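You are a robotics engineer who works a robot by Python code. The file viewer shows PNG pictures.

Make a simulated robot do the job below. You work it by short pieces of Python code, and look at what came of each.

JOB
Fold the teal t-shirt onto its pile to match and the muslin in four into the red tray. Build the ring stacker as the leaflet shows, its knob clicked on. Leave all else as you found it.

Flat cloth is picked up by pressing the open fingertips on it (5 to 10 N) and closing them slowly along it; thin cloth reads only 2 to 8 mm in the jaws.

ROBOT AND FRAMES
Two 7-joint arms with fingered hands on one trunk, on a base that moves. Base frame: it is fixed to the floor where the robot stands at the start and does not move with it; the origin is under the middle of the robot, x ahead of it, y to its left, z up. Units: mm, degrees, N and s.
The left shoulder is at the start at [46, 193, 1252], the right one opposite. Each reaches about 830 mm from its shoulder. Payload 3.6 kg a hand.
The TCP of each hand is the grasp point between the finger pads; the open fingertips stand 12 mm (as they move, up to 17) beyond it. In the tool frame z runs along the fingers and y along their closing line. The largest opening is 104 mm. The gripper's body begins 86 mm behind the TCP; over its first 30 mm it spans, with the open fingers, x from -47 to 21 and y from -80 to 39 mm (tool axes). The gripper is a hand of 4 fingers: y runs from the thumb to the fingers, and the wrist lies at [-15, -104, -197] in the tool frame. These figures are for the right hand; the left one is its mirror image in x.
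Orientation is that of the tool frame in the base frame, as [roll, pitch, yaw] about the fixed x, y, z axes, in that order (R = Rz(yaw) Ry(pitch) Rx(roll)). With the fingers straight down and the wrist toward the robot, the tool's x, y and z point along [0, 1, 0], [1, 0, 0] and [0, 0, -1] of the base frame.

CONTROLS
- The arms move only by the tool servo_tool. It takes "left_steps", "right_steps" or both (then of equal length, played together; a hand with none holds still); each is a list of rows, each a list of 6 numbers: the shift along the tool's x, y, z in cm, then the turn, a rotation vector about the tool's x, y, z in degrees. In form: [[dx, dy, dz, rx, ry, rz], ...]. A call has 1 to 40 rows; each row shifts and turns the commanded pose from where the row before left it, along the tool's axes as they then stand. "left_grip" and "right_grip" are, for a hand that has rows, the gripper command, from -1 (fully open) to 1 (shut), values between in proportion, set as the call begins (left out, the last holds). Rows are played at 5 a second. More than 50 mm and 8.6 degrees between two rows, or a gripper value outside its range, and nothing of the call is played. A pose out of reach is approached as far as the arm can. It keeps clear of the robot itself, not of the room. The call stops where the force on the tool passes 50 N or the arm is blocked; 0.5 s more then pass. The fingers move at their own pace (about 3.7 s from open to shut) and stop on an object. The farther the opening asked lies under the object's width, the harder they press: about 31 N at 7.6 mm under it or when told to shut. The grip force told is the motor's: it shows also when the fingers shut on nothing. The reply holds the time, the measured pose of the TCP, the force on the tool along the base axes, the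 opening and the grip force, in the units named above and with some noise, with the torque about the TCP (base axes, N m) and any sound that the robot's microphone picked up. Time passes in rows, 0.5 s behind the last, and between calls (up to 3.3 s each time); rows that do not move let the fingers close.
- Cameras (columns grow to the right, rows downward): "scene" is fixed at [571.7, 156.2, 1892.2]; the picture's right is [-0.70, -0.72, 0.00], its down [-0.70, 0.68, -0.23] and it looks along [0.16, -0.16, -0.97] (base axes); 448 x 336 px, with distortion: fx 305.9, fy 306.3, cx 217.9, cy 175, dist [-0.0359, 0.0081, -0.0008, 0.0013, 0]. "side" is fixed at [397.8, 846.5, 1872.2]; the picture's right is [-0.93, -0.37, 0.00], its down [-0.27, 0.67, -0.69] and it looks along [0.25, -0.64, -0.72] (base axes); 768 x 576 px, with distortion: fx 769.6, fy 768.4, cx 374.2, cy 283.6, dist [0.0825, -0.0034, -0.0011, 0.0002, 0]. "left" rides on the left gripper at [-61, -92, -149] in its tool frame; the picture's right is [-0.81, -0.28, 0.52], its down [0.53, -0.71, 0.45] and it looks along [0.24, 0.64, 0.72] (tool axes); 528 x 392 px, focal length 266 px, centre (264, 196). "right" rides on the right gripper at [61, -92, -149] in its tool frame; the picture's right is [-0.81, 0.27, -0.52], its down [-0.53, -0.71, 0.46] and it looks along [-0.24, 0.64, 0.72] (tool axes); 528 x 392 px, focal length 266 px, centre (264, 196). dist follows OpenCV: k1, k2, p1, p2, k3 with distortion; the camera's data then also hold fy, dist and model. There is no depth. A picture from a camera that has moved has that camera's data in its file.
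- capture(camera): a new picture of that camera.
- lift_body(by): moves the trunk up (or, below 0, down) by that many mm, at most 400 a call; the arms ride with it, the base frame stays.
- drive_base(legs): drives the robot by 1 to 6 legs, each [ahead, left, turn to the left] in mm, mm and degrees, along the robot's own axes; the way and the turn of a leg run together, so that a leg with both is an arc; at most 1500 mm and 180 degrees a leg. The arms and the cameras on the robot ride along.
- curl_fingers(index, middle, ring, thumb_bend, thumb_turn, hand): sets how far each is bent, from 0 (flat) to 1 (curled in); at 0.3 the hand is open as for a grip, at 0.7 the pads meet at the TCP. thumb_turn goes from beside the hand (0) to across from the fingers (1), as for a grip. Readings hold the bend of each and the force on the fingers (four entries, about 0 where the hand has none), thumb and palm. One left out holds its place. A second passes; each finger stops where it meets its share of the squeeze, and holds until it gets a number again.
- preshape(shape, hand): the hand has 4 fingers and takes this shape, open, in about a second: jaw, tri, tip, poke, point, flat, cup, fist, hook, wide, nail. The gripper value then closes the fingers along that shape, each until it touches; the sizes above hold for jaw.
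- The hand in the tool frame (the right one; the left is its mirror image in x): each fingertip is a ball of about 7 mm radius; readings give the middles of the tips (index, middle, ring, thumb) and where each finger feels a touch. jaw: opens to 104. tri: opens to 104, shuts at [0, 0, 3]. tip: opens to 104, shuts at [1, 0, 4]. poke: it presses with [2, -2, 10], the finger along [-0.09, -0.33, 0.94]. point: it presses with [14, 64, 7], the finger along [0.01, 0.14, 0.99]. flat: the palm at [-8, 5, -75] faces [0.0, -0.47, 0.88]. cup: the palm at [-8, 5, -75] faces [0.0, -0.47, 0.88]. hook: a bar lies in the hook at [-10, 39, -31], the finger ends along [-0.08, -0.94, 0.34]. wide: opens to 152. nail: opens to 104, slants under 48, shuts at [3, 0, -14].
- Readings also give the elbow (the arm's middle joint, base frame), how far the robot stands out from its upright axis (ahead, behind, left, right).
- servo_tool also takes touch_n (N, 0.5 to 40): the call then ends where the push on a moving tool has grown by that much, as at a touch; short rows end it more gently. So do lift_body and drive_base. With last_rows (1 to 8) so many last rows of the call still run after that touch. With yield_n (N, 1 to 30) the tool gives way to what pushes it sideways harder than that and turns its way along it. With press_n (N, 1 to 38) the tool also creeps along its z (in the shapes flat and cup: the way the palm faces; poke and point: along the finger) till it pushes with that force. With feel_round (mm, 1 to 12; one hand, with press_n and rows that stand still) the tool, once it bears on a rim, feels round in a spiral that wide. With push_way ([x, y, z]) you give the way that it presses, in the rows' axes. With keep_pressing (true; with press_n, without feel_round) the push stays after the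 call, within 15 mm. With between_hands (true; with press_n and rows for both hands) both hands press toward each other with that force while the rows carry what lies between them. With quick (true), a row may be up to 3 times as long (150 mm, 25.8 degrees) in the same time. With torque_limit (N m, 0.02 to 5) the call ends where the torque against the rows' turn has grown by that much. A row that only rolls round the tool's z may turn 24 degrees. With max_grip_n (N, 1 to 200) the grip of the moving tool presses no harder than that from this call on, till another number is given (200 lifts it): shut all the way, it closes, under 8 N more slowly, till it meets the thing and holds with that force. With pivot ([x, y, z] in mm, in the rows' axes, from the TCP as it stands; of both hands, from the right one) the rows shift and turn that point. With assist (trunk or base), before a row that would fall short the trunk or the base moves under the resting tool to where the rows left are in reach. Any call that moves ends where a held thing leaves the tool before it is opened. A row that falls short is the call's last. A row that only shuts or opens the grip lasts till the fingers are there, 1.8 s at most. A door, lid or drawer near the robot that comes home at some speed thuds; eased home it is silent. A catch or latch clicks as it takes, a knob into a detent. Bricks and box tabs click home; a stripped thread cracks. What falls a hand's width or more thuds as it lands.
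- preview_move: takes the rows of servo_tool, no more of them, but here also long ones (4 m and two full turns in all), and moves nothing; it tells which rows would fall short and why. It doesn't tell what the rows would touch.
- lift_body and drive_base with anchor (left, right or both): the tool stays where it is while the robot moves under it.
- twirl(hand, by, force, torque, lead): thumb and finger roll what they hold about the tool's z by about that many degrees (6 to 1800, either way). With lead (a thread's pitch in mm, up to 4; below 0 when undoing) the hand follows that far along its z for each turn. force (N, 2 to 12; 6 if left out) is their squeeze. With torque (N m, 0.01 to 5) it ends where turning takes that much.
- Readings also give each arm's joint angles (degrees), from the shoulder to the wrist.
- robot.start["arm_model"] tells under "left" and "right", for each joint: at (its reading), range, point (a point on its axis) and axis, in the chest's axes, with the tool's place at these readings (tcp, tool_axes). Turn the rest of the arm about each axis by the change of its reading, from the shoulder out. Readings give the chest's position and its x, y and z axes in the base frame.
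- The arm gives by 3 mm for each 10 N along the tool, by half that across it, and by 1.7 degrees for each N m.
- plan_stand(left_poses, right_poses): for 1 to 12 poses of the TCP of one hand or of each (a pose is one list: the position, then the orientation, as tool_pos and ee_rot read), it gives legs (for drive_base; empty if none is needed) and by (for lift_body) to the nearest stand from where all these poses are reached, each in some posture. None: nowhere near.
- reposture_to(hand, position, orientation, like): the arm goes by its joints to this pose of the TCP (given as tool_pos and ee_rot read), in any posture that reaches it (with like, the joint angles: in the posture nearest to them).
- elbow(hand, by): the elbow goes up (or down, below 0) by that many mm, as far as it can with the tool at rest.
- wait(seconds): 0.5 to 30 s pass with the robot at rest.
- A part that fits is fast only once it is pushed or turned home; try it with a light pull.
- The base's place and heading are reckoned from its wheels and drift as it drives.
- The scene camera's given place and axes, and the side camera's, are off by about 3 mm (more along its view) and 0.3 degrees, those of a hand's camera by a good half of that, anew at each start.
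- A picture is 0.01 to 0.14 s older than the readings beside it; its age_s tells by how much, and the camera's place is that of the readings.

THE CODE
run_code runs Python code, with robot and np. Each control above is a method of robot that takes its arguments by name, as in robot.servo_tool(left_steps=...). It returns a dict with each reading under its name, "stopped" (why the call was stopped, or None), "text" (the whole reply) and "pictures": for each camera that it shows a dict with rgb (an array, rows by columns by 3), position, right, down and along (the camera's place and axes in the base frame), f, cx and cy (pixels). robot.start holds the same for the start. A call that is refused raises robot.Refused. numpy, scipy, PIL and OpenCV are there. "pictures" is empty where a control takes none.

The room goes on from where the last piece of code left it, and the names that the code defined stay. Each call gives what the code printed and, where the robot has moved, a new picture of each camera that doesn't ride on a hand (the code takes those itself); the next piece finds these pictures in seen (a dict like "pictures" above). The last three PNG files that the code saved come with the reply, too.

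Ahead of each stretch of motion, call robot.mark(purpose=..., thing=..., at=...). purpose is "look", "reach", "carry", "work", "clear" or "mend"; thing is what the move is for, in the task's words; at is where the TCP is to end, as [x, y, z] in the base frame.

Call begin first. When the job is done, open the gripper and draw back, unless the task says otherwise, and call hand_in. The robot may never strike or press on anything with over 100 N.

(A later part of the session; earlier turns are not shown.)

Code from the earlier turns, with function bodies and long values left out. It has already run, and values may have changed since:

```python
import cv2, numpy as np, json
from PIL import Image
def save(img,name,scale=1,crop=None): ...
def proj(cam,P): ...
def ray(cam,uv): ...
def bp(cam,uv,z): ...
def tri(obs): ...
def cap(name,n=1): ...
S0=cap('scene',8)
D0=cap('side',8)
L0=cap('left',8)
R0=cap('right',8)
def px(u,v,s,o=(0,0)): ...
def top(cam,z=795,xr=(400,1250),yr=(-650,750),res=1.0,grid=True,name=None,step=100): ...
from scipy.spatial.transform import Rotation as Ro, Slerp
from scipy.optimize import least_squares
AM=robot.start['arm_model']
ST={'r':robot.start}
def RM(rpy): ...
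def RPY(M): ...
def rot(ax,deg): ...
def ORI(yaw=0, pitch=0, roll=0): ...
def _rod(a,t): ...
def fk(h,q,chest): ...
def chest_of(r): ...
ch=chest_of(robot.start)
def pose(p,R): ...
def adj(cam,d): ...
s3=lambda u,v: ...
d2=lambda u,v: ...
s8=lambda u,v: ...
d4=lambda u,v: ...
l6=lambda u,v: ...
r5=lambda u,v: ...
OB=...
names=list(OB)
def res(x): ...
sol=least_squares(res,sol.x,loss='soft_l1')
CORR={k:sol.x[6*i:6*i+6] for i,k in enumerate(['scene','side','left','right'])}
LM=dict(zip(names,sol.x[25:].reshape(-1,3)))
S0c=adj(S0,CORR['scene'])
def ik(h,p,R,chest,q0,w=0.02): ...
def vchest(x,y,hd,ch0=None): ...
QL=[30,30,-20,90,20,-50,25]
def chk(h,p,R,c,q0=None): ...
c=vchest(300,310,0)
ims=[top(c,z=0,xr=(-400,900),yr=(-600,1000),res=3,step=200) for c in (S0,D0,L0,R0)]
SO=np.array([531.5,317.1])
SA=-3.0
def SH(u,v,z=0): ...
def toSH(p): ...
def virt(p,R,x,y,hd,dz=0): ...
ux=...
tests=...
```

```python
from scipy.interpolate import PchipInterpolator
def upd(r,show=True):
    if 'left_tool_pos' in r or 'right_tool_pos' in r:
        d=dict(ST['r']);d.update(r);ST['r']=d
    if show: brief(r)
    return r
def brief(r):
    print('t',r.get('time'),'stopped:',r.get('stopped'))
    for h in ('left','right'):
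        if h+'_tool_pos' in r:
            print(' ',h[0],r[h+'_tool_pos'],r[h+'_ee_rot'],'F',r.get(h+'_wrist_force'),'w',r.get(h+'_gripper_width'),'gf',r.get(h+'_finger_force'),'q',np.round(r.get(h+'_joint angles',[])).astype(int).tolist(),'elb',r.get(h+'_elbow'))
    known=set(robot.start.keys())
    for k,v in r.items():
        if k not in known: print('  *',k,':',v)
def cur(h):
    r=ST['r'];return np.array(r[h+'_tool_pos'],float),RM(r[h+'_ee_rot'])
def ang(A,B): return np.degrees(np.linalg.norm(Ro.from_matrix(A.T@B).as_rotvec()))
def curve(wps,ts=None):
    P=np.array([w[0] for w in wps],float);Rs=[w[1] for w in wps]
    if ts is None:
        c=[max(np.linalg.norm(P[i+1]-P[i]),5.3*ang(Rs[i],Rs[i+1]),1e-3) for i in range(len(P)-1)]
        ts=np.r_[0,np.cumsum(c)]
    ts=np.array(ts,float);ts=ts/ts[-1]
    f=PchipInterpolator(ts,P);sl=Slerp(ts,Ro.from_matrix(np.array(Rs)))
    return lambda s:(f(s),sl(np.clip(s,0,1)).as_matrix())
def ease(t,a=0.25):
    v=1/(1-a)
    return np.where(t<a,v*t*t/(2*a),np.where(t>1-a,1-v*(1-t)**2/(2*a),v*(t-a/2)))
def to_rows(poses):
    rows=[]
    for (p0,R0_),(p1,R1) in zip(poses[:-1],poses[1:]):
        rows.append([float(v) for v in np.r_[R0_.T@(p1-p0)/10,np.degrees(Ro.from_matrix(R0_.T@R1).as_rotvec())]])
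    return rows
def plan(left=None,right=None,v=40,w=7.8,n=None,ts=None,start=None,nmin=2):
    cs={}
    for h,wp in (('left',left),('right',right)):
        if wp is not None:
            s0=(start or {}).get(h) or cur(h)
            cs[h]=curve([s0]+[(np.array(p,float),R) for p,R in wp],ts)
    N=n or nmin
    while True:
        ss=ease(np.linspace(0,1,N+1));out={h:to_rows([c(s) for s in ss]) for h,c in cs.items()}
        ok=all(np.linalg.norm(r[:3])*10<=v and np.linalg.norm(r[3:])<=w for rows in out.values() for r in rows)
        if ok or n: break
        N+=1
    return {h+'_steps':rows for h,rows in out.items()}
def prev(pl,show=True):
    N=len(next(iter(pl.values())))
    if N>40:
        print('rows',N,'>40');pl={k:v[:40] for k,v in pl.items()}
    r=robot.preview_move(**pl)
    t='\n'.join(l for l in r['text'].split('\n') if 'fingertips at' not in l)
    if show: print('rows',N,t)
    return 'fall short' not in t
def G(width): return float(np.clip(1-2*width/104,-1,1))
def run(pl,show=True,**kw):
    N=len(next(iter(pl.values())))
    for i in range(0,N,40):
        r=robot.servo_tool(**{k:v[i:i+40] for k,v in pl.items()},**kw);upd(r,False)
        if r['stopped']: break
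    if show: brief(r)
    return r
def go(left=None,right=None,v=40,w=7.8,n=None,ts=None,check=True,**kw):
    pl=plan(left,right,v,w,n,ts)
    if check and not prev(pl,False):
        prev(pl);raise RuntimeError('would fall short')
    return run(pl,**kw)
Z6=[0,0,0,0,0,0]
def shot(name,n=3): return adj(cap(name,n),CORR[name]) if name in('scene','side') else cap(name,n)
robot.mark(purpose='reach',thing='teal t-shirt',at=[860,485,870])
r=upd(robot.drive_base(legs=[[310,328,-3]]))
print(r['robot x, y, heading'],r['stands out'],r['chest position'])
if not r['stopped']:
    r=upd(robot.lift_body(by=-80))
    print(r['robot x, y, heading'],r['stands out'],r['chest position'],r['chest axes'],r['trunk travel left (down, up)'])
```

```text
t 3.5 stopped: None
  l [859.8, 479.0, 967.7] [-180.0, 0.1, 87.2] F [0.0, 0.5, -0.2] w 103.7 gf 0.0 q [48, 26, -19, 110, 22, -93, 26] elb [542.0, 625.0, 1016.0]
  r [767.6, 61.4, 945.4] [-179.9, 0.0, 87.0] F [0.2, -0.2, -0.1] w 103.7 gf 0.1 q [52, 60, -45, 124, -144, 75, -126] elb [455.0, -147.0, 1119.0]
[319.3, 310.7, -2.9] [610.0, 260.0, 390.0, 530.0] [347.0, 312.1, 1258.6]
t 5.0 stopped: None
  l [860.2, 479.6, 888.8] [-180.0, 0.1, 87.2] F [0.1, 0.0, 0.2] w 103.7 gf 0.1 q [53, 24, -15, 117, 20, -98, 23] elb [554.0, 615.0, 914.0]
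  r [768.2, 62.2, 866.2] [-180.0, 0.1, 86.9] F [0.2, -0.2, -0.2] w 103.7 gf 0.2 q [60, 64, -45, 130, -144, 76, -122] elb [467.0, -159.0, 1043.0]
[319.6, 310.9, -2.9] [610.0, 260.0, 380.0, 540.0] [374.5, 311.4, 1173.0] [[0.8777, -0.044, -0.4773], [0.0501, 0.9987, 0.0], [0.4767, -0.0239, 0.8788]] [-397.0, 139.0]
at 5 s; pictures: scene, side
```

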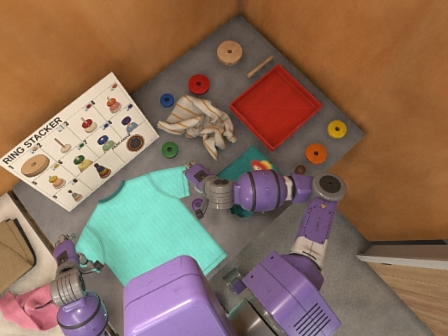

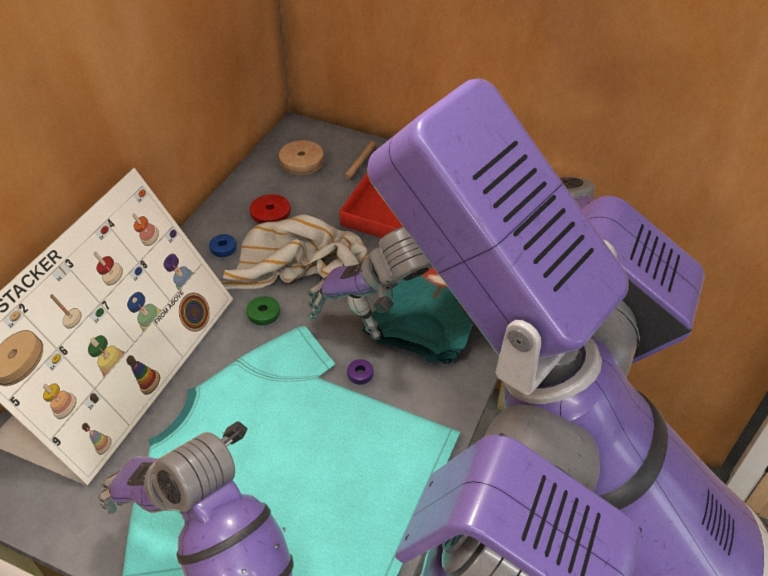

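```python
L1=shot('left');R1=shot('right')
def mark_pts(cam,pts,name=None,scale=2,col=(255,0,255)):
    im=cv2.resize(cam['rgb'],None,fx=scale,fy=scale,interpolation=cv2.INTER_CUBIC)
    for n,p in (pts.items() if isinstance(pts,dict) else enumerate(pts)):
        if (np.array(p)-cam['position'])@cam['along']<20: continue
        u,v=(proj(cam,p)[0]+0.5)*scale-0.5
        if -50<u<im.shape[1]+50 and -50<v<im.shape[0]+50:
            cv2.drawMarker(im,(int(round(u)),int(round(v))),col,cv2.MARKER_CROSS,7,1);cv2.putText(im,str(n),(int(u)+5,int(v)-5),0,0.4,col,1)
    if name: Image.fromarray(im).save(name)
    return im
mark_pts(L1,LM,'l.png');mark_pts(R1,LM,'r.png');
```

```text
at 5 s; pictures: l.png, r.png
```

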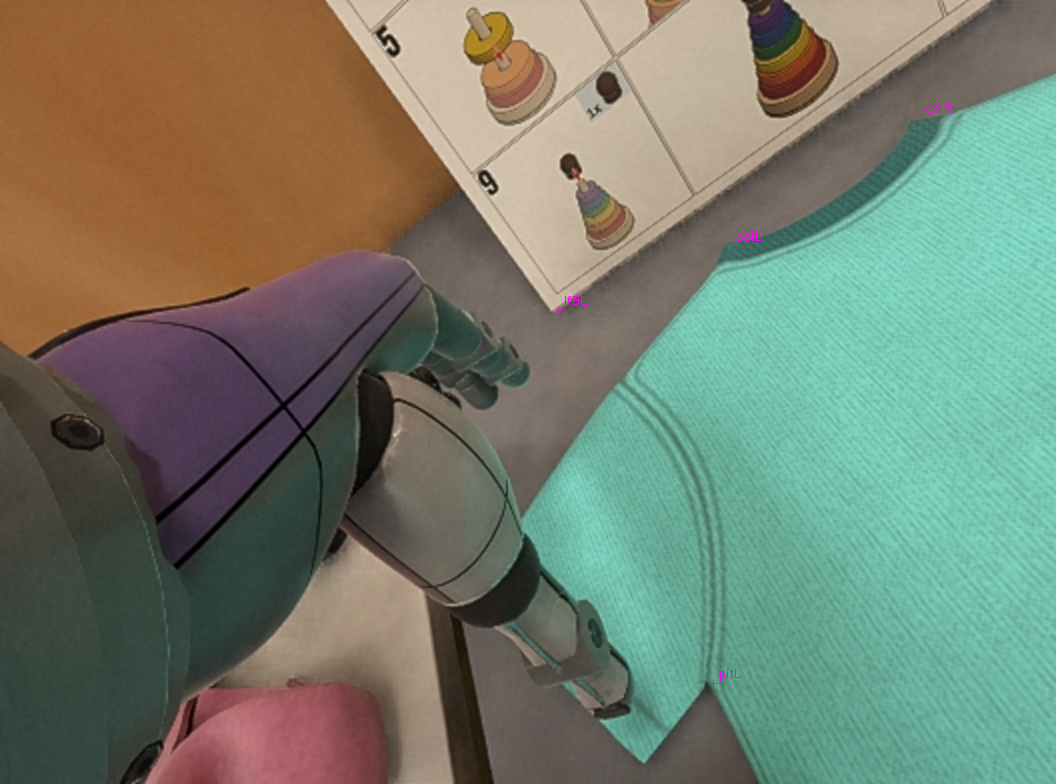

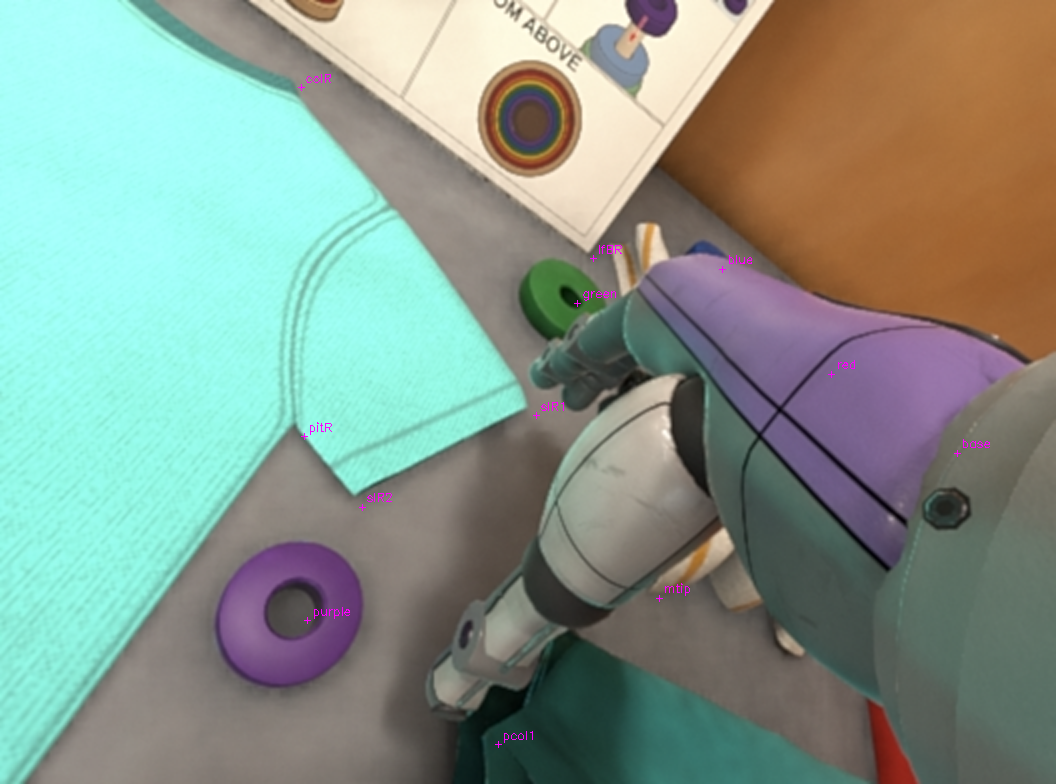

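```python
obs=[(R1,'slR1',d2(527,406)),(R1,'slR2',d2(355,496)),(R1,'pitR',d2(296,425)),(R1,'purple',d2(293,607)),(R1,'lfBR',d2(589,252)),(R1,'colR',d2(293,81)),(L1,'lfBL',d2(553,312)),(L1,'colL',d2(724,245)),(L1,'colR',d2(910,121)),(L1,'pitL',d2(708,683))]
for c,n,uv in obs: print(n,(bp(c,uv,LM[n][2])-LM[n]).round(1))
print(tri([(L1,d2(910,121)),(R1,d2(293,81))]))
OFF=np.array([1.5,4.5,0])
Lg=(SH(15,-138,830)+OFF,ORI(-93));Rg=(np.array([851,77.5,830])+OFF,ORI(54))
pl=plan(left=[([700,330,880],ORI(-50)),(Lg[0]+[0,0,20],Lg[1]),Lg],right=[([810,70,875],ORI(30)),(Rg[0]+[0,0,20],Rg[1]),Rg])
prev(pl)
def simul(h,pl,chest=None,q=None,start=None,show=True,every=4):
    chest=chest or chest_of(ST['r']);q=np.array(q if q is not None else ST['r'][h+'_joint angles']);p,R=start or cur(h)
    out=[]
    for i,row in enumerate(pl[h+'_steps']):
        p=p+R@np.array(row[:3])*10;R=R@Ro.from_rotvec(np.radians(row[3:])).as_matrix()
        q,e=ik(h,p,R,chest,q);out.append(q)
        if show and (i%every==0 or i==len(pl[h+'_steps'])-1): print(h[0],i,p.round(),q.round(),round(e,1),fk(h,q,chest)[2][3].round())
    return q,(p,R)
simul('left',pl);simul('right',pl)
```

```text
slR1 [2.4 6.4 0. ]
slR2 [2.9 4.3 0. ]
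pitR [2.8 4.9 0. ]
purple [2.  6.1 0. ]
lfBR [3.4 4.3 0. ]
colR [0.9 5.2 0. ]
lfBL [1.6 4.1 0. ]
colL [3.4 2.4 0. ]
colR [2. 4. 0.]
pitL [0.7 1.8 0. ]
(array([978.2, 244.5, 802.3]), array([0.5, 0.5]))
rows 21 right hand would fall short: row 13, 14, 15, 16, 17, 18 (row 13: joint 7 at its end (1 is at the shoulder); short by 6.0 mm and 2.0 degrees; another posture of the arm reaches the last pose; with assist the robot looks for a place from which the rows are in reach)
l 0 [858. 478. 889.] [ 53.  24. -15. 118.  20. -98.  23.] 0.0 [554. 616. 914.]
l 4 [814. 436. 888.] [ 50.  24. -17. 126.  26. -98.  18.] 0.0 [537. 618. 905.]
l 8 [732. 360. 883.] [ 46.  23. -26. 136.  33. -98.  10.] 0.0 [520. 609. 894.]
l 12 [634. 269. 875.] [  46.   17.  -43.  141.   32. -100.    4.] 0.0 [517. 568. 879.]
l 16 [545. 187. 858.] [ 47.   7. -61. 135.  31. -98.  -4.] 0.0 [514. 512. 871.]
l 20 [541. 183. 830.] [ 46.  10. -63. 131.  33. -92. -10.] 0.0 [509. 524. 870.]
r 0 [769.  62. 866.] [  60.   64.  -45.  130. -144.   75. -123.] 0.0 [ 467. -159. 1044.]
r 4 [778.  63. 872.] [  62.   66.  -45.  127. -137.   69. -133.] 0.0 [ 467. -162. 1052.]
r 8 [798.  67. 875.] [  66.   65.  -46.  120. -124.   61. -155.] 0.0 [ 477. -161. 1056.]
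r 12 [824.  74. 873.] [ 123.   65. -113.  109. -100.   35. -172.] 0.4 [ 527. -160. 1165.]
r 16 [852.  82. 854.] [ 143.   48. -147.  105.  -97.   11. -172.] 27.9 [ 584. -112. 1232.]
r 20 [852.  82. 830.] [ 139.   46. -147.  102.  -99.    9. -172.] 29.5 [ 593. -108. 1218.]
at 5 s; pictures: scene, side
```

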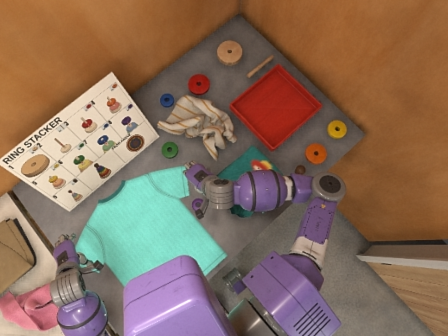

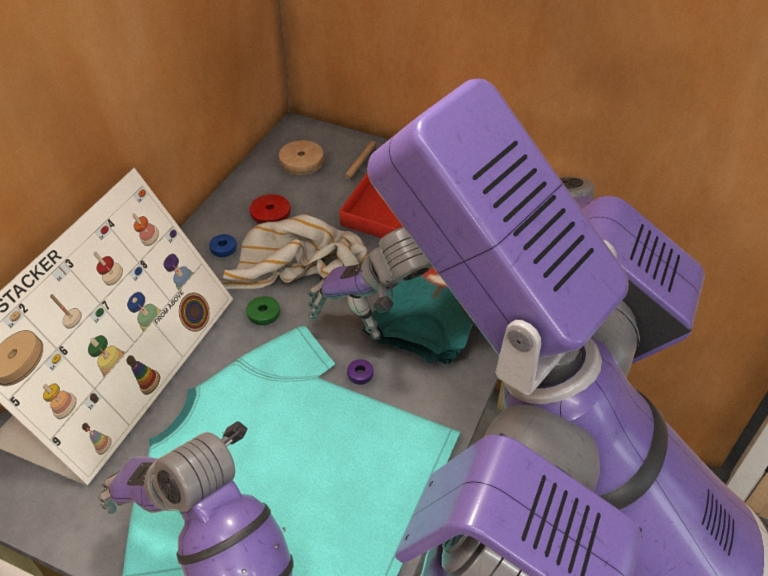

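```python
def ik2(h,p,R,chest,ez,q0=(40,35,-35,100,30,-70,10)):
    rg=np.array(AM[h]['range'])
    def f(q):
        pp,RR,pts=fk(h,q,chest)
        return np.r_[pp-p,np.degrees(Ro.from_matrix(RR@R.T).as_rotvec())*3,0.1*(pts[3][2]-ez),0.001*(q-np.array(q0))]
    s=least_squares(f,q0,bounds=(rg[:,0],rg[:,1]),max_nfev=100)
    return s.x,np.linalg.norm(s.fun[:6])
def jpath(h,q1,n=10):
    c=chest_of(ST['r']);q0=np.array(ST['r'][h+'_joint angles'])
    for s in np.linspace(0,1,n+1):
        p,R,pts=fk(h,q0+(q1-q0)*s,c)
        hs=1 if h=='right' else -1
        tips=np.array([[6*hs,66,10],[-28*hs,66,7],[0,-66,9],[61*hs,-92,-149]])@R.T+p
        print(round(s,1),p.round(),'lowest',tips[:,2].min().round(),'maxx',tips[:,0].max().round(),'elbow',pts[3].round())
c=chest_of(ST['r'])
for ez in (930,960,1000,1040):
    print(ez,ik2('left',Lg[0]+[0,0,25],Lg[1],c,ez)[0].round(),ik2('right',Rg[0]+[0,0,40],Rg[1],c,ez)[0].round())
qR,_=ik2('right',Rg[0]+[0,0,40],Rg[1],c,1000);jpath('right',qR)
qL,_=ik2('left',Lg[0]+[0,0,25],Lg[1],c,960);jpath('left',qL)
```

```text
930 [ 68.  15. -77. 134.  42. -82.  10.] [ 59.  23.  -3.  94.  54. -98. -41.]
960 [ 76.  16. -83. 134.  44. -77.  17.] [ 61.  35. -16.  94.  65. -86. -35.]
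1000 [ 86.  17. -91. 134.  45. -69.  24.] [ 68.  45. -32.  94.  75. -74. -30.]
1040 [ 96.  16. -98. 134.  46. -63.  32.] [ 77.  52. -48.  94.  83. -65. -28.]
0.0 [768.  62. 866.] lowest 856.0 maxx 834.0 elbow [ 467. -159. 1043.]
0.1 [759. 155. 885.] lowest 853.0 maxx 824.0 elbow [ 474. -154. 1038.]
0.2 [765. 221. 951.] lowest 900.0 maxx 826.0 elbow [ 480. -149. 1032.]
0.3 [ 796.  241. 1040.] lowest 981.0 maxx 853.0 elbow [ 487. -144. 1027.]
0.4 [ 850.  209. 1116.] lowest 1063.0 maxx 901.0 elbow [ 494. -138. 1022.]
0.5 [ 913.  139. 1149.] lowest 1090.0 maxx 959.0 elbow [ 501. -133. 1018.]
0.6 [ 966.   62. 1123.] lowest 1043.0 maxx 1007.0 elbow [ 508. -127. 1014.]
0.7 [ 990.    7. 1050.] lowest 1000.0 maxx 1029.0 elbow [ 515. -120. 1010.]
0.8 [976.  -4. 961.] lowest 945.0 maxx 1026.0 elbow [ 522. -114. 1006.]
0.9 [926.  28. 892.] lowest 880.0 maxx 986.0 elbow [ 529. -107. 1003.]
1.0 [852.  82. 870.] lowest 860.0 maxx 914.0 elbow [ 536. -101. 1000.]
0.0 [860. 480. 889.] lowest 879.0 maxx 928.0 elbow [554. 616. 914.]
0.1 [853. 427. 895.] lowest 884.0 maxx 924.0 elbow [564. 608. 917.]
0.2 [839. 376. 900.] lowest 887.0 maxx 911.0 elbow [574. 601. 921.]
0.3 [817. 328. 902.] lowest 888.0 maxx 888.0 elbow [583. 594. 924.]
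0.4 [788. 286. 903.] lowest 887.0 maxx 857.0 elbow [591. 587. 929.]
0.5 [754. 249. 900.] lowest 885.0 maxx 819.0 elbow [600. 580. 933.]
0.6 [716. 220. 896.] lowest 881.0 maxx 774.0 elbow [607. 573. 938.]
0.7 [674. 198. 888.] lowest 874.0 maxx 725.0 elbow [615. 567. 943.]
0.8 [630. 185. 879.] lowest 866.0 maxx 673.0 elbow [622. 561. 948.]
0.9 [585. 179. 868.] lowest 857.0 maxx 619.0 elbow [629. 556. 954.]
1.0 [541. 183. 855.] lowest 845.0 maxx 565.0 elbow [635. 551. 960.]
at 5 s; pictures: none, as the robot has not moved
```

```python
def repo(h,p,R,q):
    return upd(robot.reposture_to(hand=h,position=[float(v) for v in p],orientation=[float(v) for v in RPY(R)],like=[float(v) for v in q]))
robot.mark(purpose='reach',thing='teal t-shirt (right sleeve)',at=list(map(float,Rg[0])))
try:
    r=repo('right',Rg[0]+[0,0,40],Rg[1],qR)
    if not r['stopped']:
        robot.mark(purpose='reach',thing='teal t-shirt (right hem corner)',at=list(map(float,Lg[0])))
        r=repo('left',Lg[0]+[0,0,25],Lg[1],qL)
except robot.Refused as e: print('refused',e)
```

```text
t 10.1 stopped: None
  l [860.0, 479.5, 887.5] [-179.9, 0.1, 87.2] F [0.1, 0.0, -0.1] w 103.7 gf 0.0 q [53, 24, -15, 117, 20, -98, 23] elb [553.0, 615.0, 914.0]
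  r [852.7, 82.7, 869.7] [179.9, -0.1, 143.9] F [0.3, -0.3, -0.1] w 104.0 gf 0.1 q [67, 45, -32, 94, 75, -75, -30] elb [536.0, -99.0, 1000.0]
t 12.4 stopped: None
  l [540.8, 183.6, 855.1] [-180.0, -0.3, -3.0] F [-0.2, 0.0, -0.1] w 103.7 gf 0.1 q [76, 16, -83, 134, 44, -77, 16] elb [632.0, 551.0, 958.0]
  r [852.8, 82.3, 869.9] [180.0, 0.0, 144.0] F [0.0, -0.3, 0.0] w 104.0 gf 0.0 q [67, 45, -32, 94, 75, -75, -30] elb [536.0, -100.0, 1000.0]
at 12 s; pictures: scene, side
```

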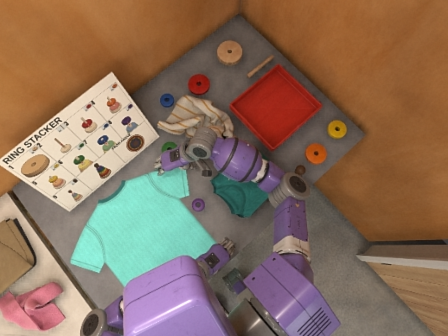

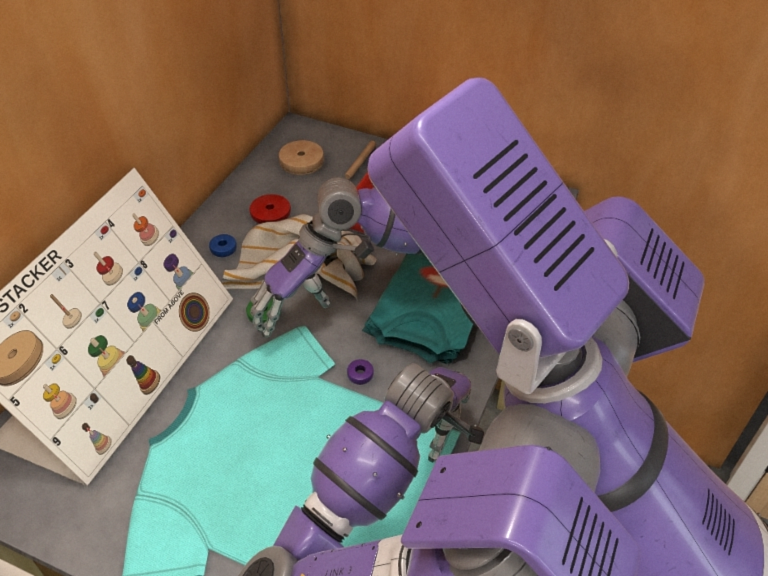

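```python
def tips(h):
    p,R=cur(h);return np.array(ST['r'][h+'_fingertips'])@R.T+p
def handview(h,name,z=801,scale=2,extra=None):
    c=shot(h);T=tips(h);d={}
    for n,t in zip('imrt',T): d[n]=[t[0],t[1],z]
    if extra: d.update(extra)
    mark_pts(c,d,name,scale);return c
r=go(left=[(Lg[0]-[0,0,8],Lg[1])],right=[(Rg[0]-[0,0,8],Rg[1])],n=11,left_grip=G(30),right_grip=G(30))
print(r['left_fingertips'],r['right_fingertips']);print(tips('left').round(),tips('right').round())
L1=handview('left','l.png');R1=handview('right','r.png')
```

```text
t 15.1 stopped: None
  l [541.3, 182.8, 822.0] [-180.0, 0.5, -2.9] F [0.4, 0.5, 0.4] w 29.2 gf 0.0 q [72, 18, -85, 130, 41, -72, 13] elb [619.0, 561.0, 946.0]
  r [852.3, 81.8, 822.0] [180.0, 0.0, 144.0] F [0.3, -0.1, 0.1] w 30.1 gf 0.1 q [63, 43, -32, 91, 73, -70, -35] elb [527.0, -93.0, 983.0]
  * left joints allow a turn about the tool's z of : [170.0, -90.0]
  * right joints allow a turn about the tool's z of : [120.0, -140.0]
[[-6.4, 21.3, 4.2], [10.5, 21.8, 4.1], [26.8, 23.1, -0.1], [0.3, -23.3, 2.5]] [[6.1, 21.9, 3.7], [-10.8, 22.2, 4.2], [-27.2, 23.8, -0.3], [-0.2, -22.8, 2.7]]
[[534. 162. 818.]
 [551. 160. 818.]
 [567. 158. 822.]
 [543. 206. 819.]] [[860. 103. 818.]
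 [874.  93. 818.]
 [888.  85. 822.]
 [839.  63. 819.]]
at 15 s; pictures: scene, side, l.png, r.png
```

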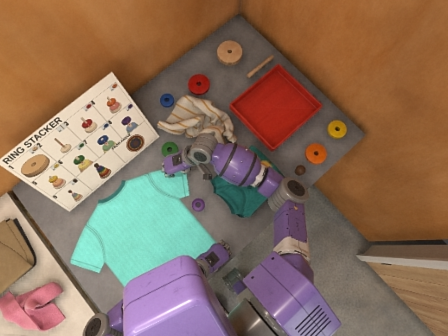

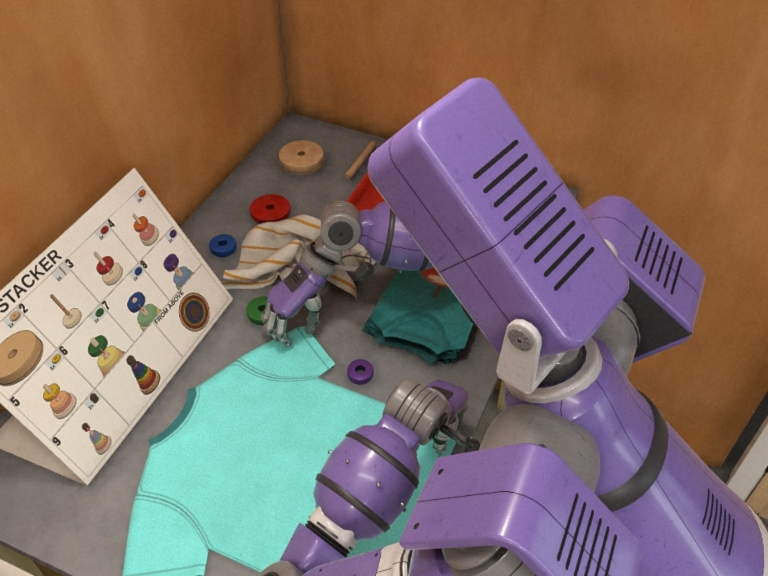

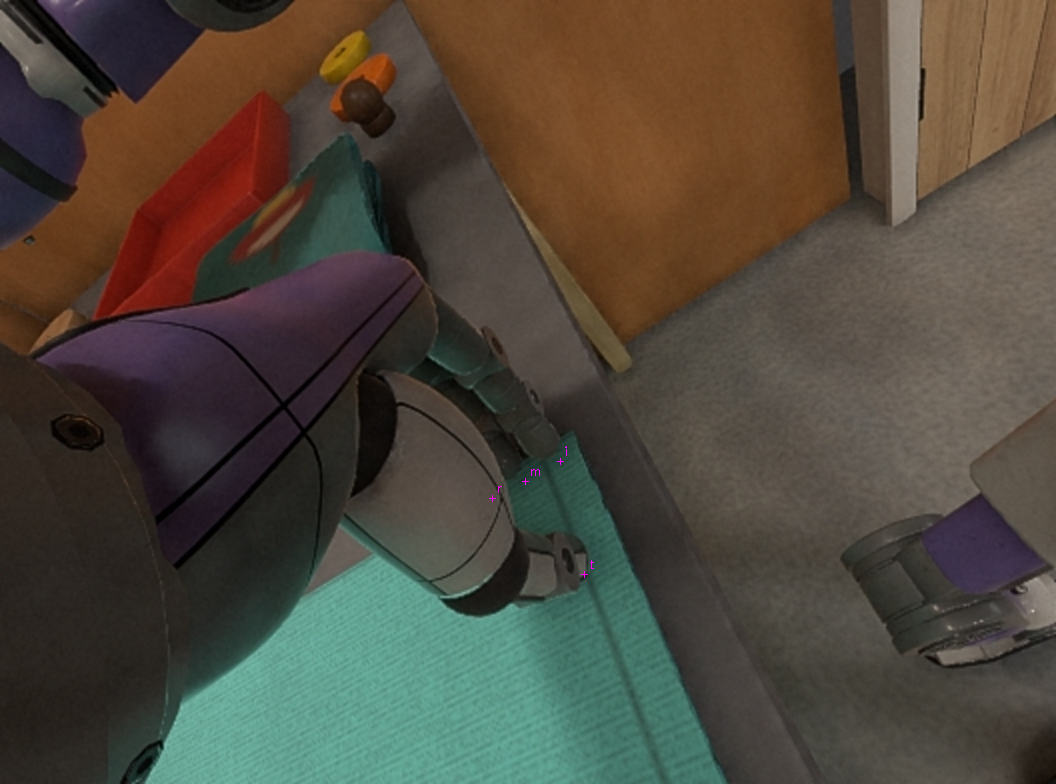

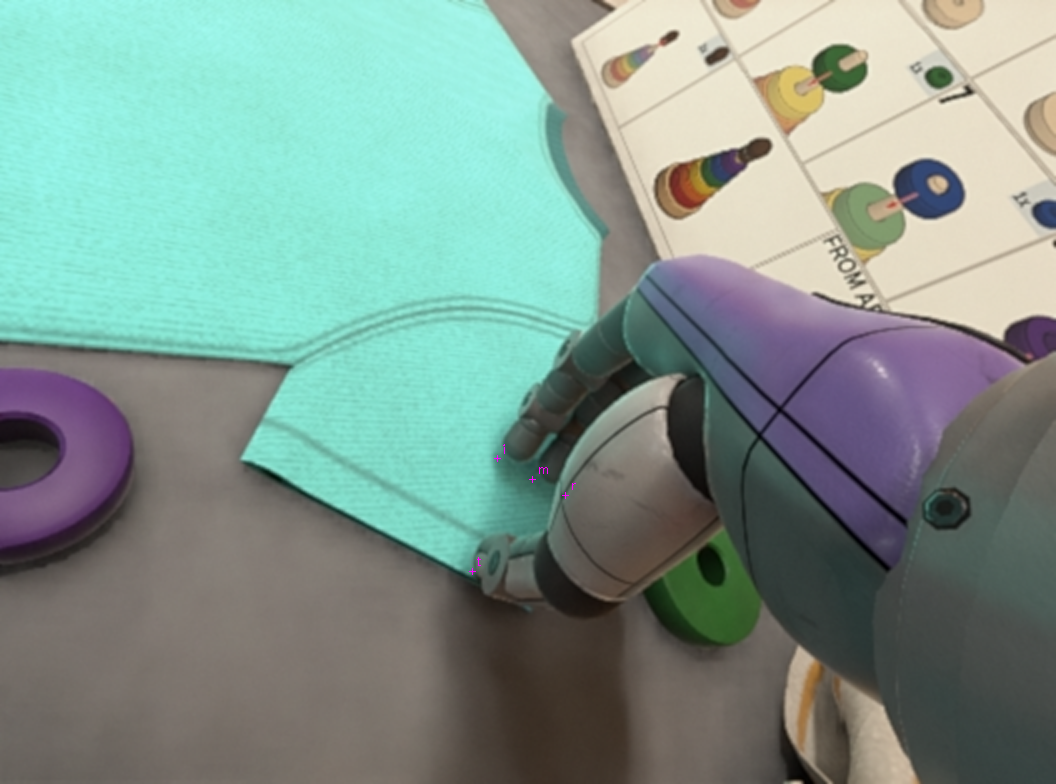

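```python
robot.mark(purpose='work',thing='teal t-shirt (pinch right side)',at=[855,86,812])
r=upd(robot.servo_tool(left_steps=[[0,-0.2,0.4,0,0,0]]+[Z6]*5,right_steps=[[0,0.5,0.4,0,0,0]]+[Z6]*5,press_n=7))
print(r['left_finger forces'],r['right_finger forces']);print(tips('left').round(1),tips('right').round(1))
r=upd(robot.servo_tool(left_steps=[Z6]*8,right_steps=[Z6]*8,left_grip=1,right_grip=1,press_n=7))
print(r['left_finger forces'],r['right_finger forces']);print(tips('left').round(1),tips('right').round(1))
L1=handview('left','l.png');R1=handview('right','r.png')
```

```text
t 16.8 stopped: None
  l [540.7, 183.9, 812.9] [179.7, 0.4, -3.0] F [0.8, 0.2, 7.3] w 30.4 gf 0.0 q [71, 19, -86, 129, 40, -71, 12] elb [614.0, 565.0, 943.0]
  r [855.5, 86.3, 813.1] [179.9, 0.2, 144.0] F [0.4, -0.3, 6.8] w 30.8 gf 0.0 q [63, 42, -33, 89, 72, -69, -36] elb [530.0, -88.0, 980.0]
  * left_mean force : [0.87, 0.04, 5.85]
  * right_mean force : [-0.06, -0.2, 5.83]
  * left joints allow a turn about the tool's z of : [180.0, -90.0]
  * right joints allow a turn about the tool's z of : [120.0, -130.0]
[0.0, 0.0, 0.0, 0.0, 0.0, 0.1] [0.0, 0.0, 0.0, 0.1, 0.0, 0.0]
[[533.2 162.9 808.9]
 [550.  161.6 808.8]
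 [566.3 159.4 812.9]
 [542.2 207.1 810.3]] [[863.5 107.6 809.4]
 [877.3  97.9 809. ]
 [891.5  89.6 813.5]
 [842.3  67.7 810.4]]
t 20.1 stopped: None
  l [539.8, 183.9, 813.3] [179.7, 0.3, -3.0] F [0.0, -0.3, 6.9] w 0.0 gf 30.9 q [71, 19, -86, 130, 40, -71, 12] elb [614.0, 565.0, 943.0]
  r [855.7, 86.3, 813.1] [179.8, 0.1, 144.0] F [0.0, 0.1, 7.0] w 0.0 gf 30.9 q [63, 42, -33, 89, 72, -68, -36] elb [530.0, -87.0, 979.0]
  * left_mean force : [0.31, 0.29, 6.85]
  * right_mean force : [-0.32, -0.04, 6.28]
  * left joints allow a turn about the tool's z of : [180.0, -90.0]
  * right joints allow a turn about the tool's z of : [120.0, -130.0]
[0.0, 0.0, 0.0, 0.1, 0.0, 0.0] [0.0, 0.1, 0.0, 0.0, 0.1, 0.0]
[[532.3 182.4 809.4]
 [550.9 180.9 809.8]
 [566.7 183.1 812. ]
 [542.2 191.6 809.7]] [[852.3  92.6 809.4]
 [866.5  84.  808.1]
 [877.6  70.7 811.8]
 [849.7  79.6 810.4]]
at 25 s; pictures: scene, side, l.png, r.png
```

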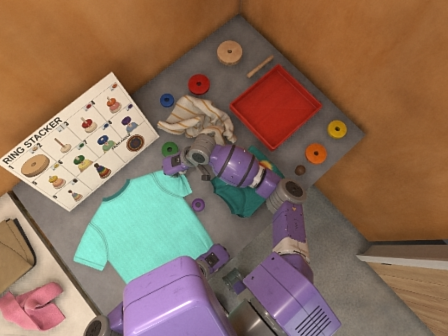

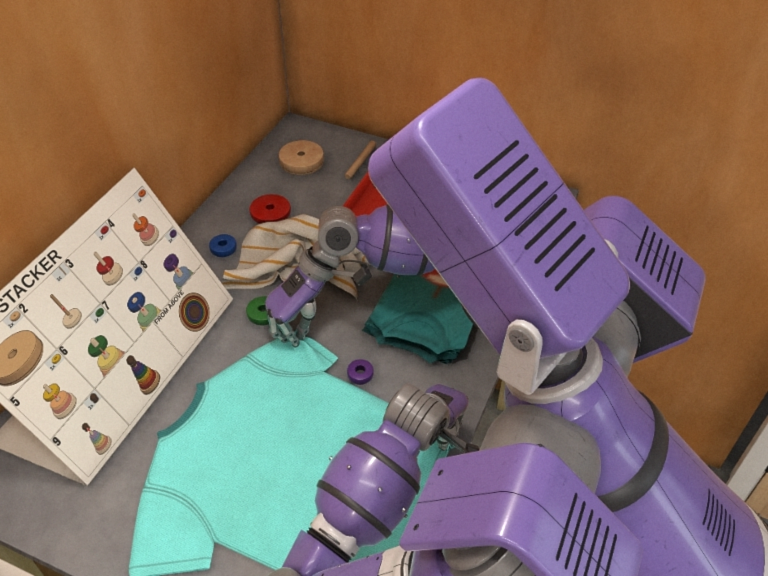

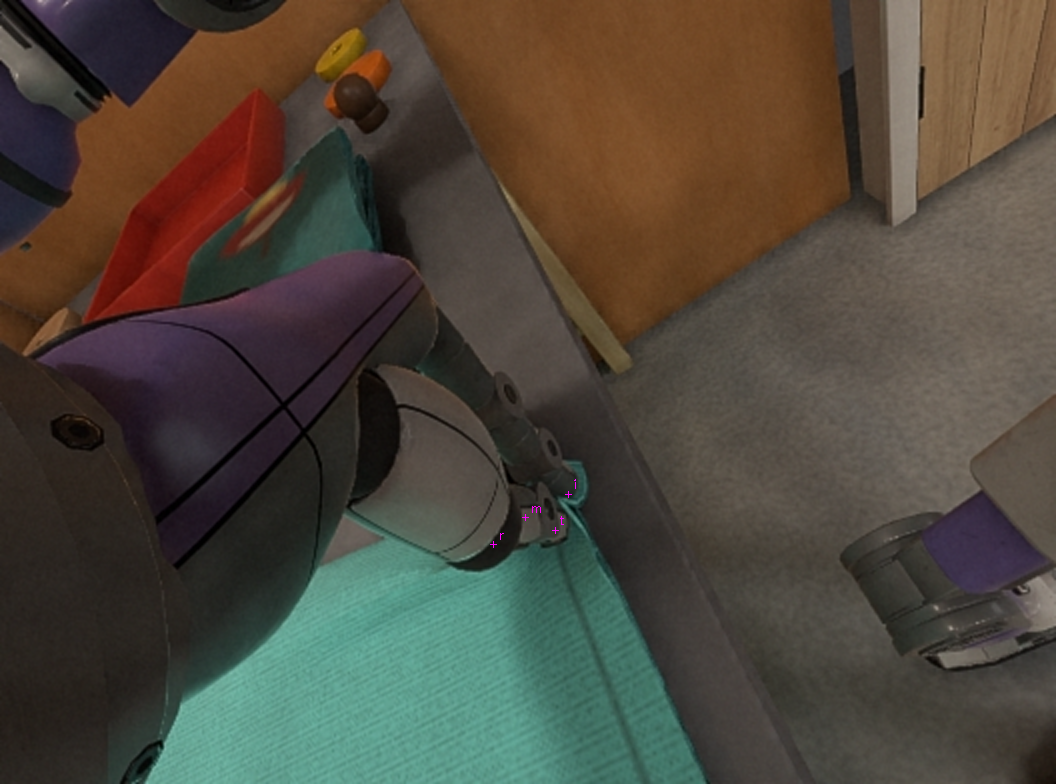

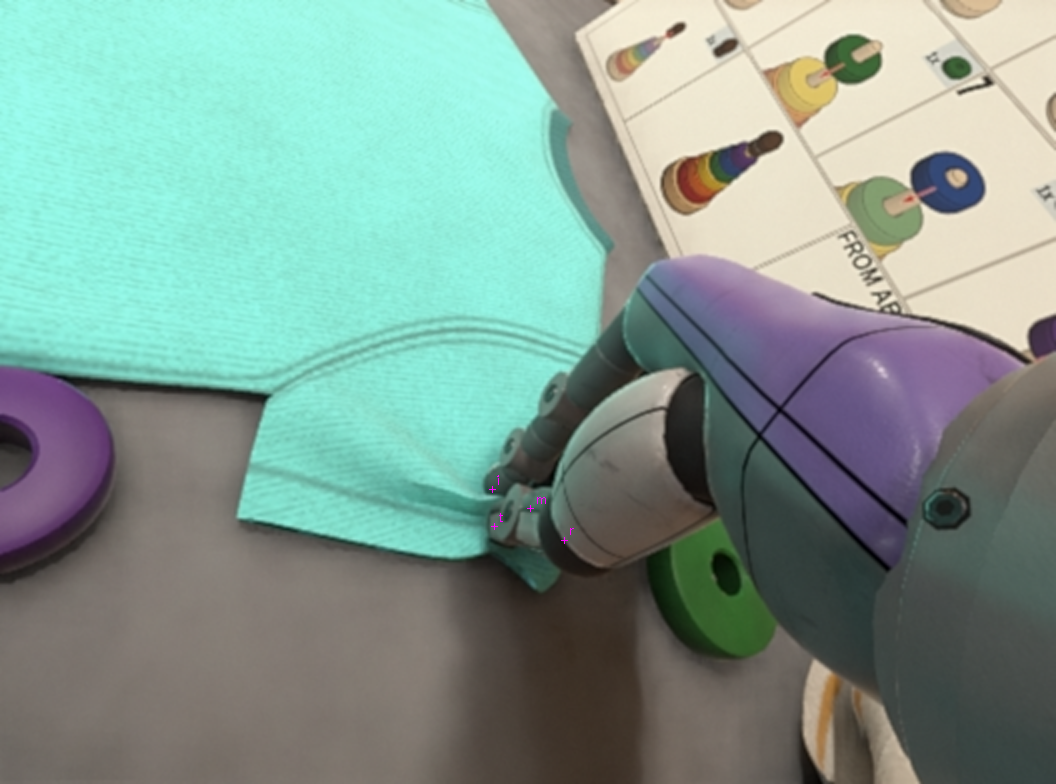

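```python
S1=shot('scene');D1=shot('side')
a=top(S1,z=801,xr=(480,1050),yr=(0,620),res=0.8,step=50);b=top(D1,z=801,xr=(480,1050),yr=(0,620),res=0.8,step=50)
Image.fromarray(np.hstack([a,b])).save('t1.png')
a=top(L1,z=801,xr=(480,1050),yr=(0,620),res=0.8,step=50);b=top(R1,z=801,xr=(480,1050),yr=(0,620),res=0.8,step=50)
Image.fromarray(np.hstack([a,b])).save('t2.png')
```

```text
at 32 s; pictures: t1.png, t2.png
```

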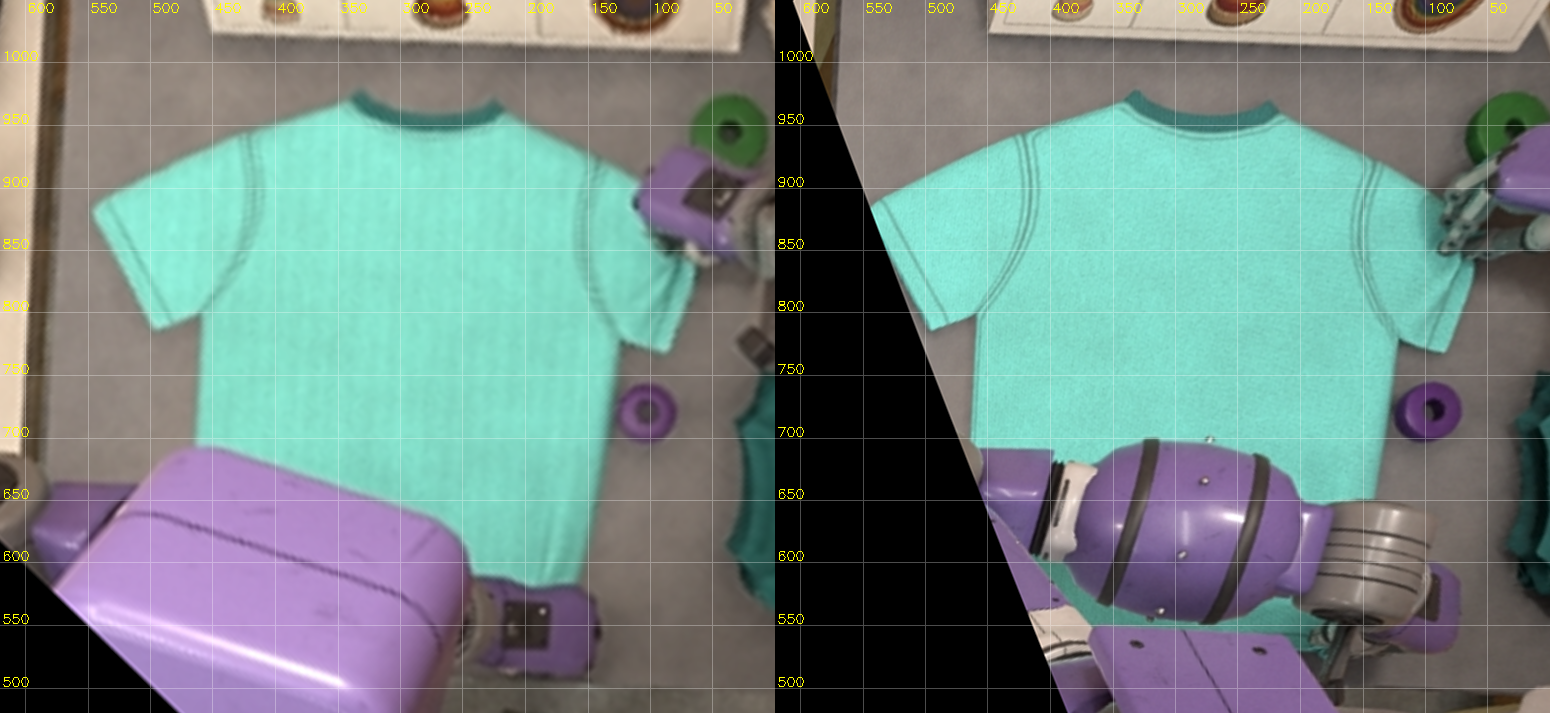

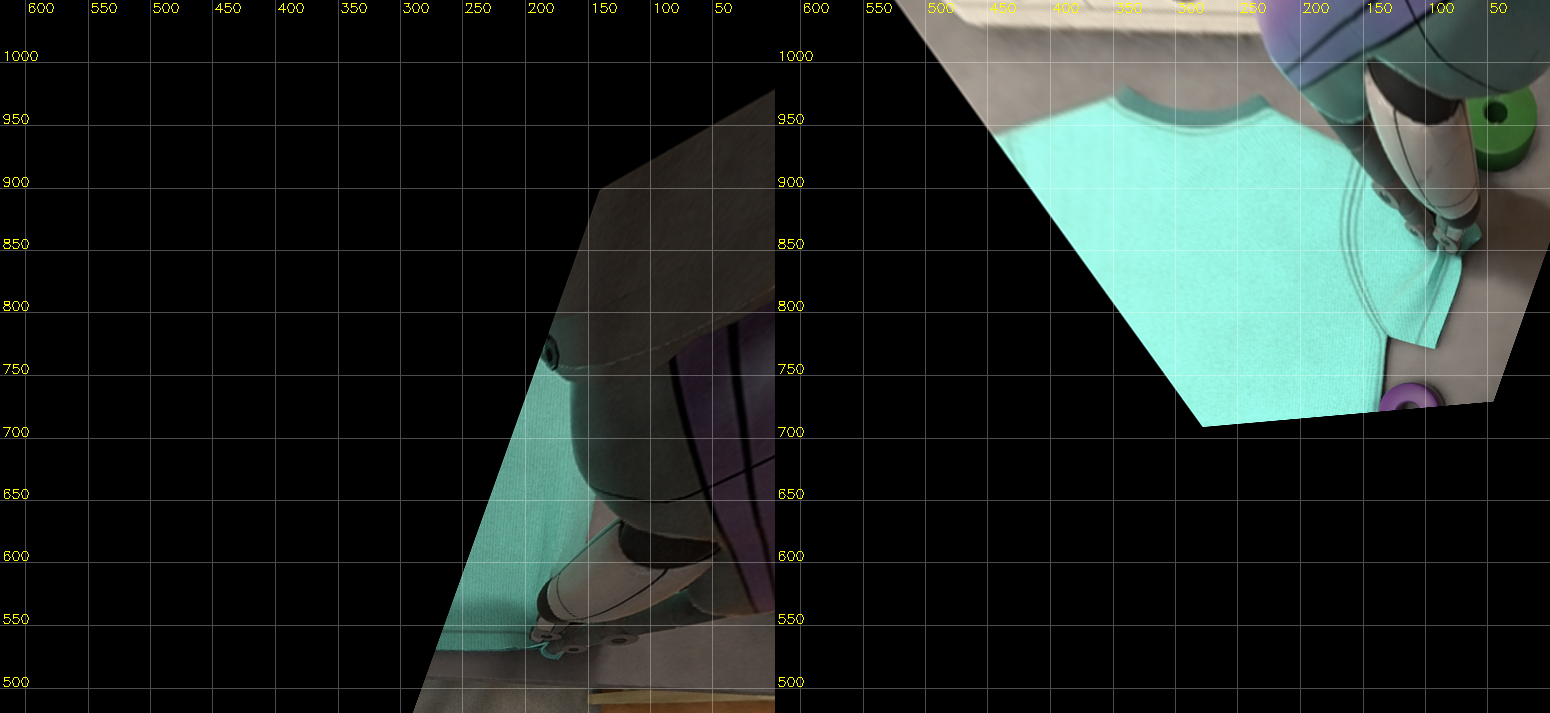

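```python
SO=np.array([530,304.0])+OFF[:2];SA=-3.1;ux=rot([0,0,1],SA)@[1,0,0]
def arc(h,uv1,z1,hgt,R1_,k=8):
    p0,Rs=cur(h);a=toSH(p0);sl=Slerp([0,1],Ro.from_matrix([Rs,R1_]));W=[]
    for t in np.linspace(0,1,k+1)[1:]:
        s=(1-np.cos(np.pi*t))/2;uv=a+(np.array(uv1)-a)*s
        W.append((SH(uv[0],uv[1],p0[2]+(z1-p0[2])*t+hgt*np.sin(np.pi*t)),sl(t).as_matrix()))
    return W
print(toSH(cur('left')[0]),toSH(cur('right')[0]))
WL=arc('left',(15,-48),824,26,ORI(-93,38));WR=arc('right',(340,32),826,80,rot(ux,-35)@ORI(54))
pl=plan(WL,WR,v=22,ts=np.arange(9))
prev(pl);simul('left',pl);simul('right',pl);
```

```text
[  15.02607446 -123.96881497] [ 335.74190076 -204.34249698]
rows 23 every row is in reach
l 0 [540. 184. 814.] [ 71.  19. -86. 130.  39. -71.  12.] 0.0 [613. 566. 943.]
l 4 [540. 187. 825.] [ 70.  22. -84. 132.  39. -66.  11.] 0.0 [607. 585. 944.]
l 8 [541. 205. 841.] [ 68.  32. -82. 138.  40. -55.   7.] 0.0 [588. 635. 951.]
l 12 [542. 232. 844.] [ 65.  44. -83. 140.  43. -38.  -1.] 0.0 [560. 692. 972.]
l 16 [544. 254. 836.] [ 68.  53. -91. 136.  52. -17. -14.] 0.0 [ 546.  728. 1002.]
l 20 [544. 260. 825.] [  80.   54. -109.  131.   56.    2.  -19.] 0.0 [ 568.  730. 1027.]
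l 22 [544. 260. 824.] [  81.   53. -111.  131.   56.    4.  -18.] 0.0 [ 572.  728. 1029.]
r 0 [856.  86. 814.] [ 63.  42. -33.  89.  72. -69. -35.] 0.0 [530. -87. 980.]
r 4 [856.  95. 846.] [ 68.  42. -35.  94.  68. -74. -29.] 0.0 [543. -87. 992.]
r 8 [860. 152. 890.] [ 77.  34. -42.  98.  59. -85. -16.] 0.0 [ 590.  -53. 1005.]
r 12 [867. 236. 897.] [ 85.  20. -52.  94.  48. -93.  -7.] 0.0 [ 638.   18. 1015.]
r 16 [871. 304. 867.] [ 88.   7. -61.  81.  40. -94.  -4.] 0.0 [ 658.   92. 1020.]
r 20 [873. 322. 831.] [ 88.   1. -66.  72.  36. -92.  -4.] 0.0 [ 658.  126. 1017.]
r 22 [873. 322. 826.] [ 88.   1. -66.  70.  35. -91.  -4.] 0.0 [ 657.  129. 1016.]
at 37 s; pictures: scene, side
```

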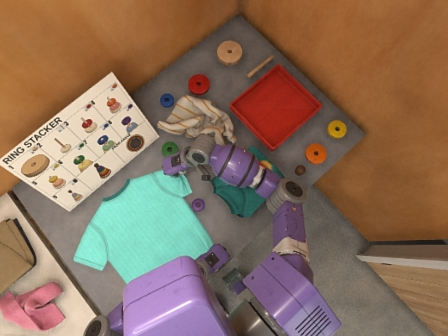

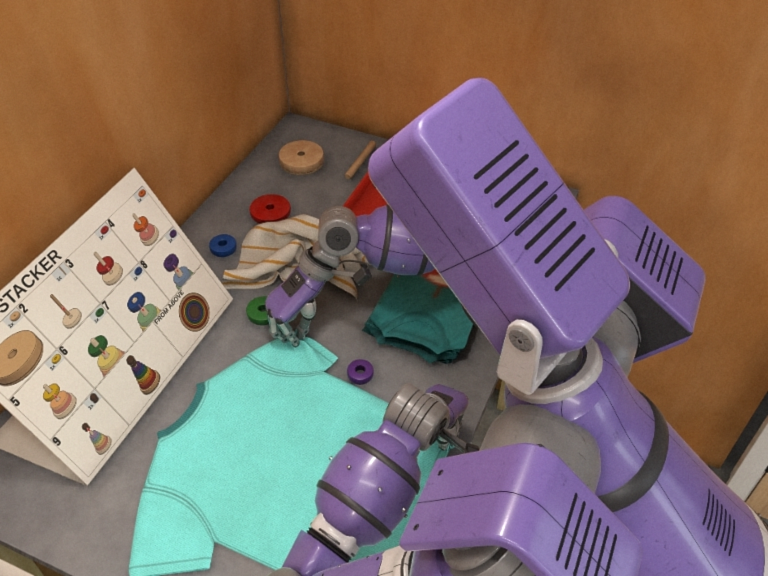

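```python
def look(xr=(480,1050),yr=(0,620),z=803,res=0.8,hands=True,n=1):
    global S1,D1,L1,R1
    S1=shot('scene',n);D1=shot('side',n)
    Image.fromarray(np.hstack([top(c,z=z,xr=xr,yr=yr,res=res,step=50) for c in (S1,D1)])).save('t1.png')
    if hands:
        L1=shot('left',n);R1=shot('right',n)
        Image.fromarray(np.hstack([cv2.resize(c['rgb'],None,fx=1.6,fy=1.6,interpolation=cv2.INTER_CUBIC) for c in (L1,R1)])).save('h.png')
robot.mark(purpose='work',thing='teal t-shirt (fold right side in)',at=[873,322,826])
r=run(pl)
look()
```

```text
t 41.8 stopped: None
  l [545.3, 260.4, 821.7] [142.4, -0.1, -2.8] F [-0.1, -0.7, 2.8] w 0.0 gf 30.4 q [82, 53, -112, 131, 63, 4, -26] elb [574.0, 727.0, 1031.0]
  r [872.2, 321.4, 820.9] [-149.4, 18.0, 149.1] F [0.6, 0.8, 0.5] w 0.0 gf 30.9 q [87, 0, -66, 70, 34, -91, -4] elb [656.0, 130.0, 1012.0]
  * left joints allow a turn about the tool's z of : [150.0, 0.0]
  * right joints allow a turn about the tool's z of : [90.0, -50.0]
at 42 s; pictures: scene, side, t1.png, h.png
```

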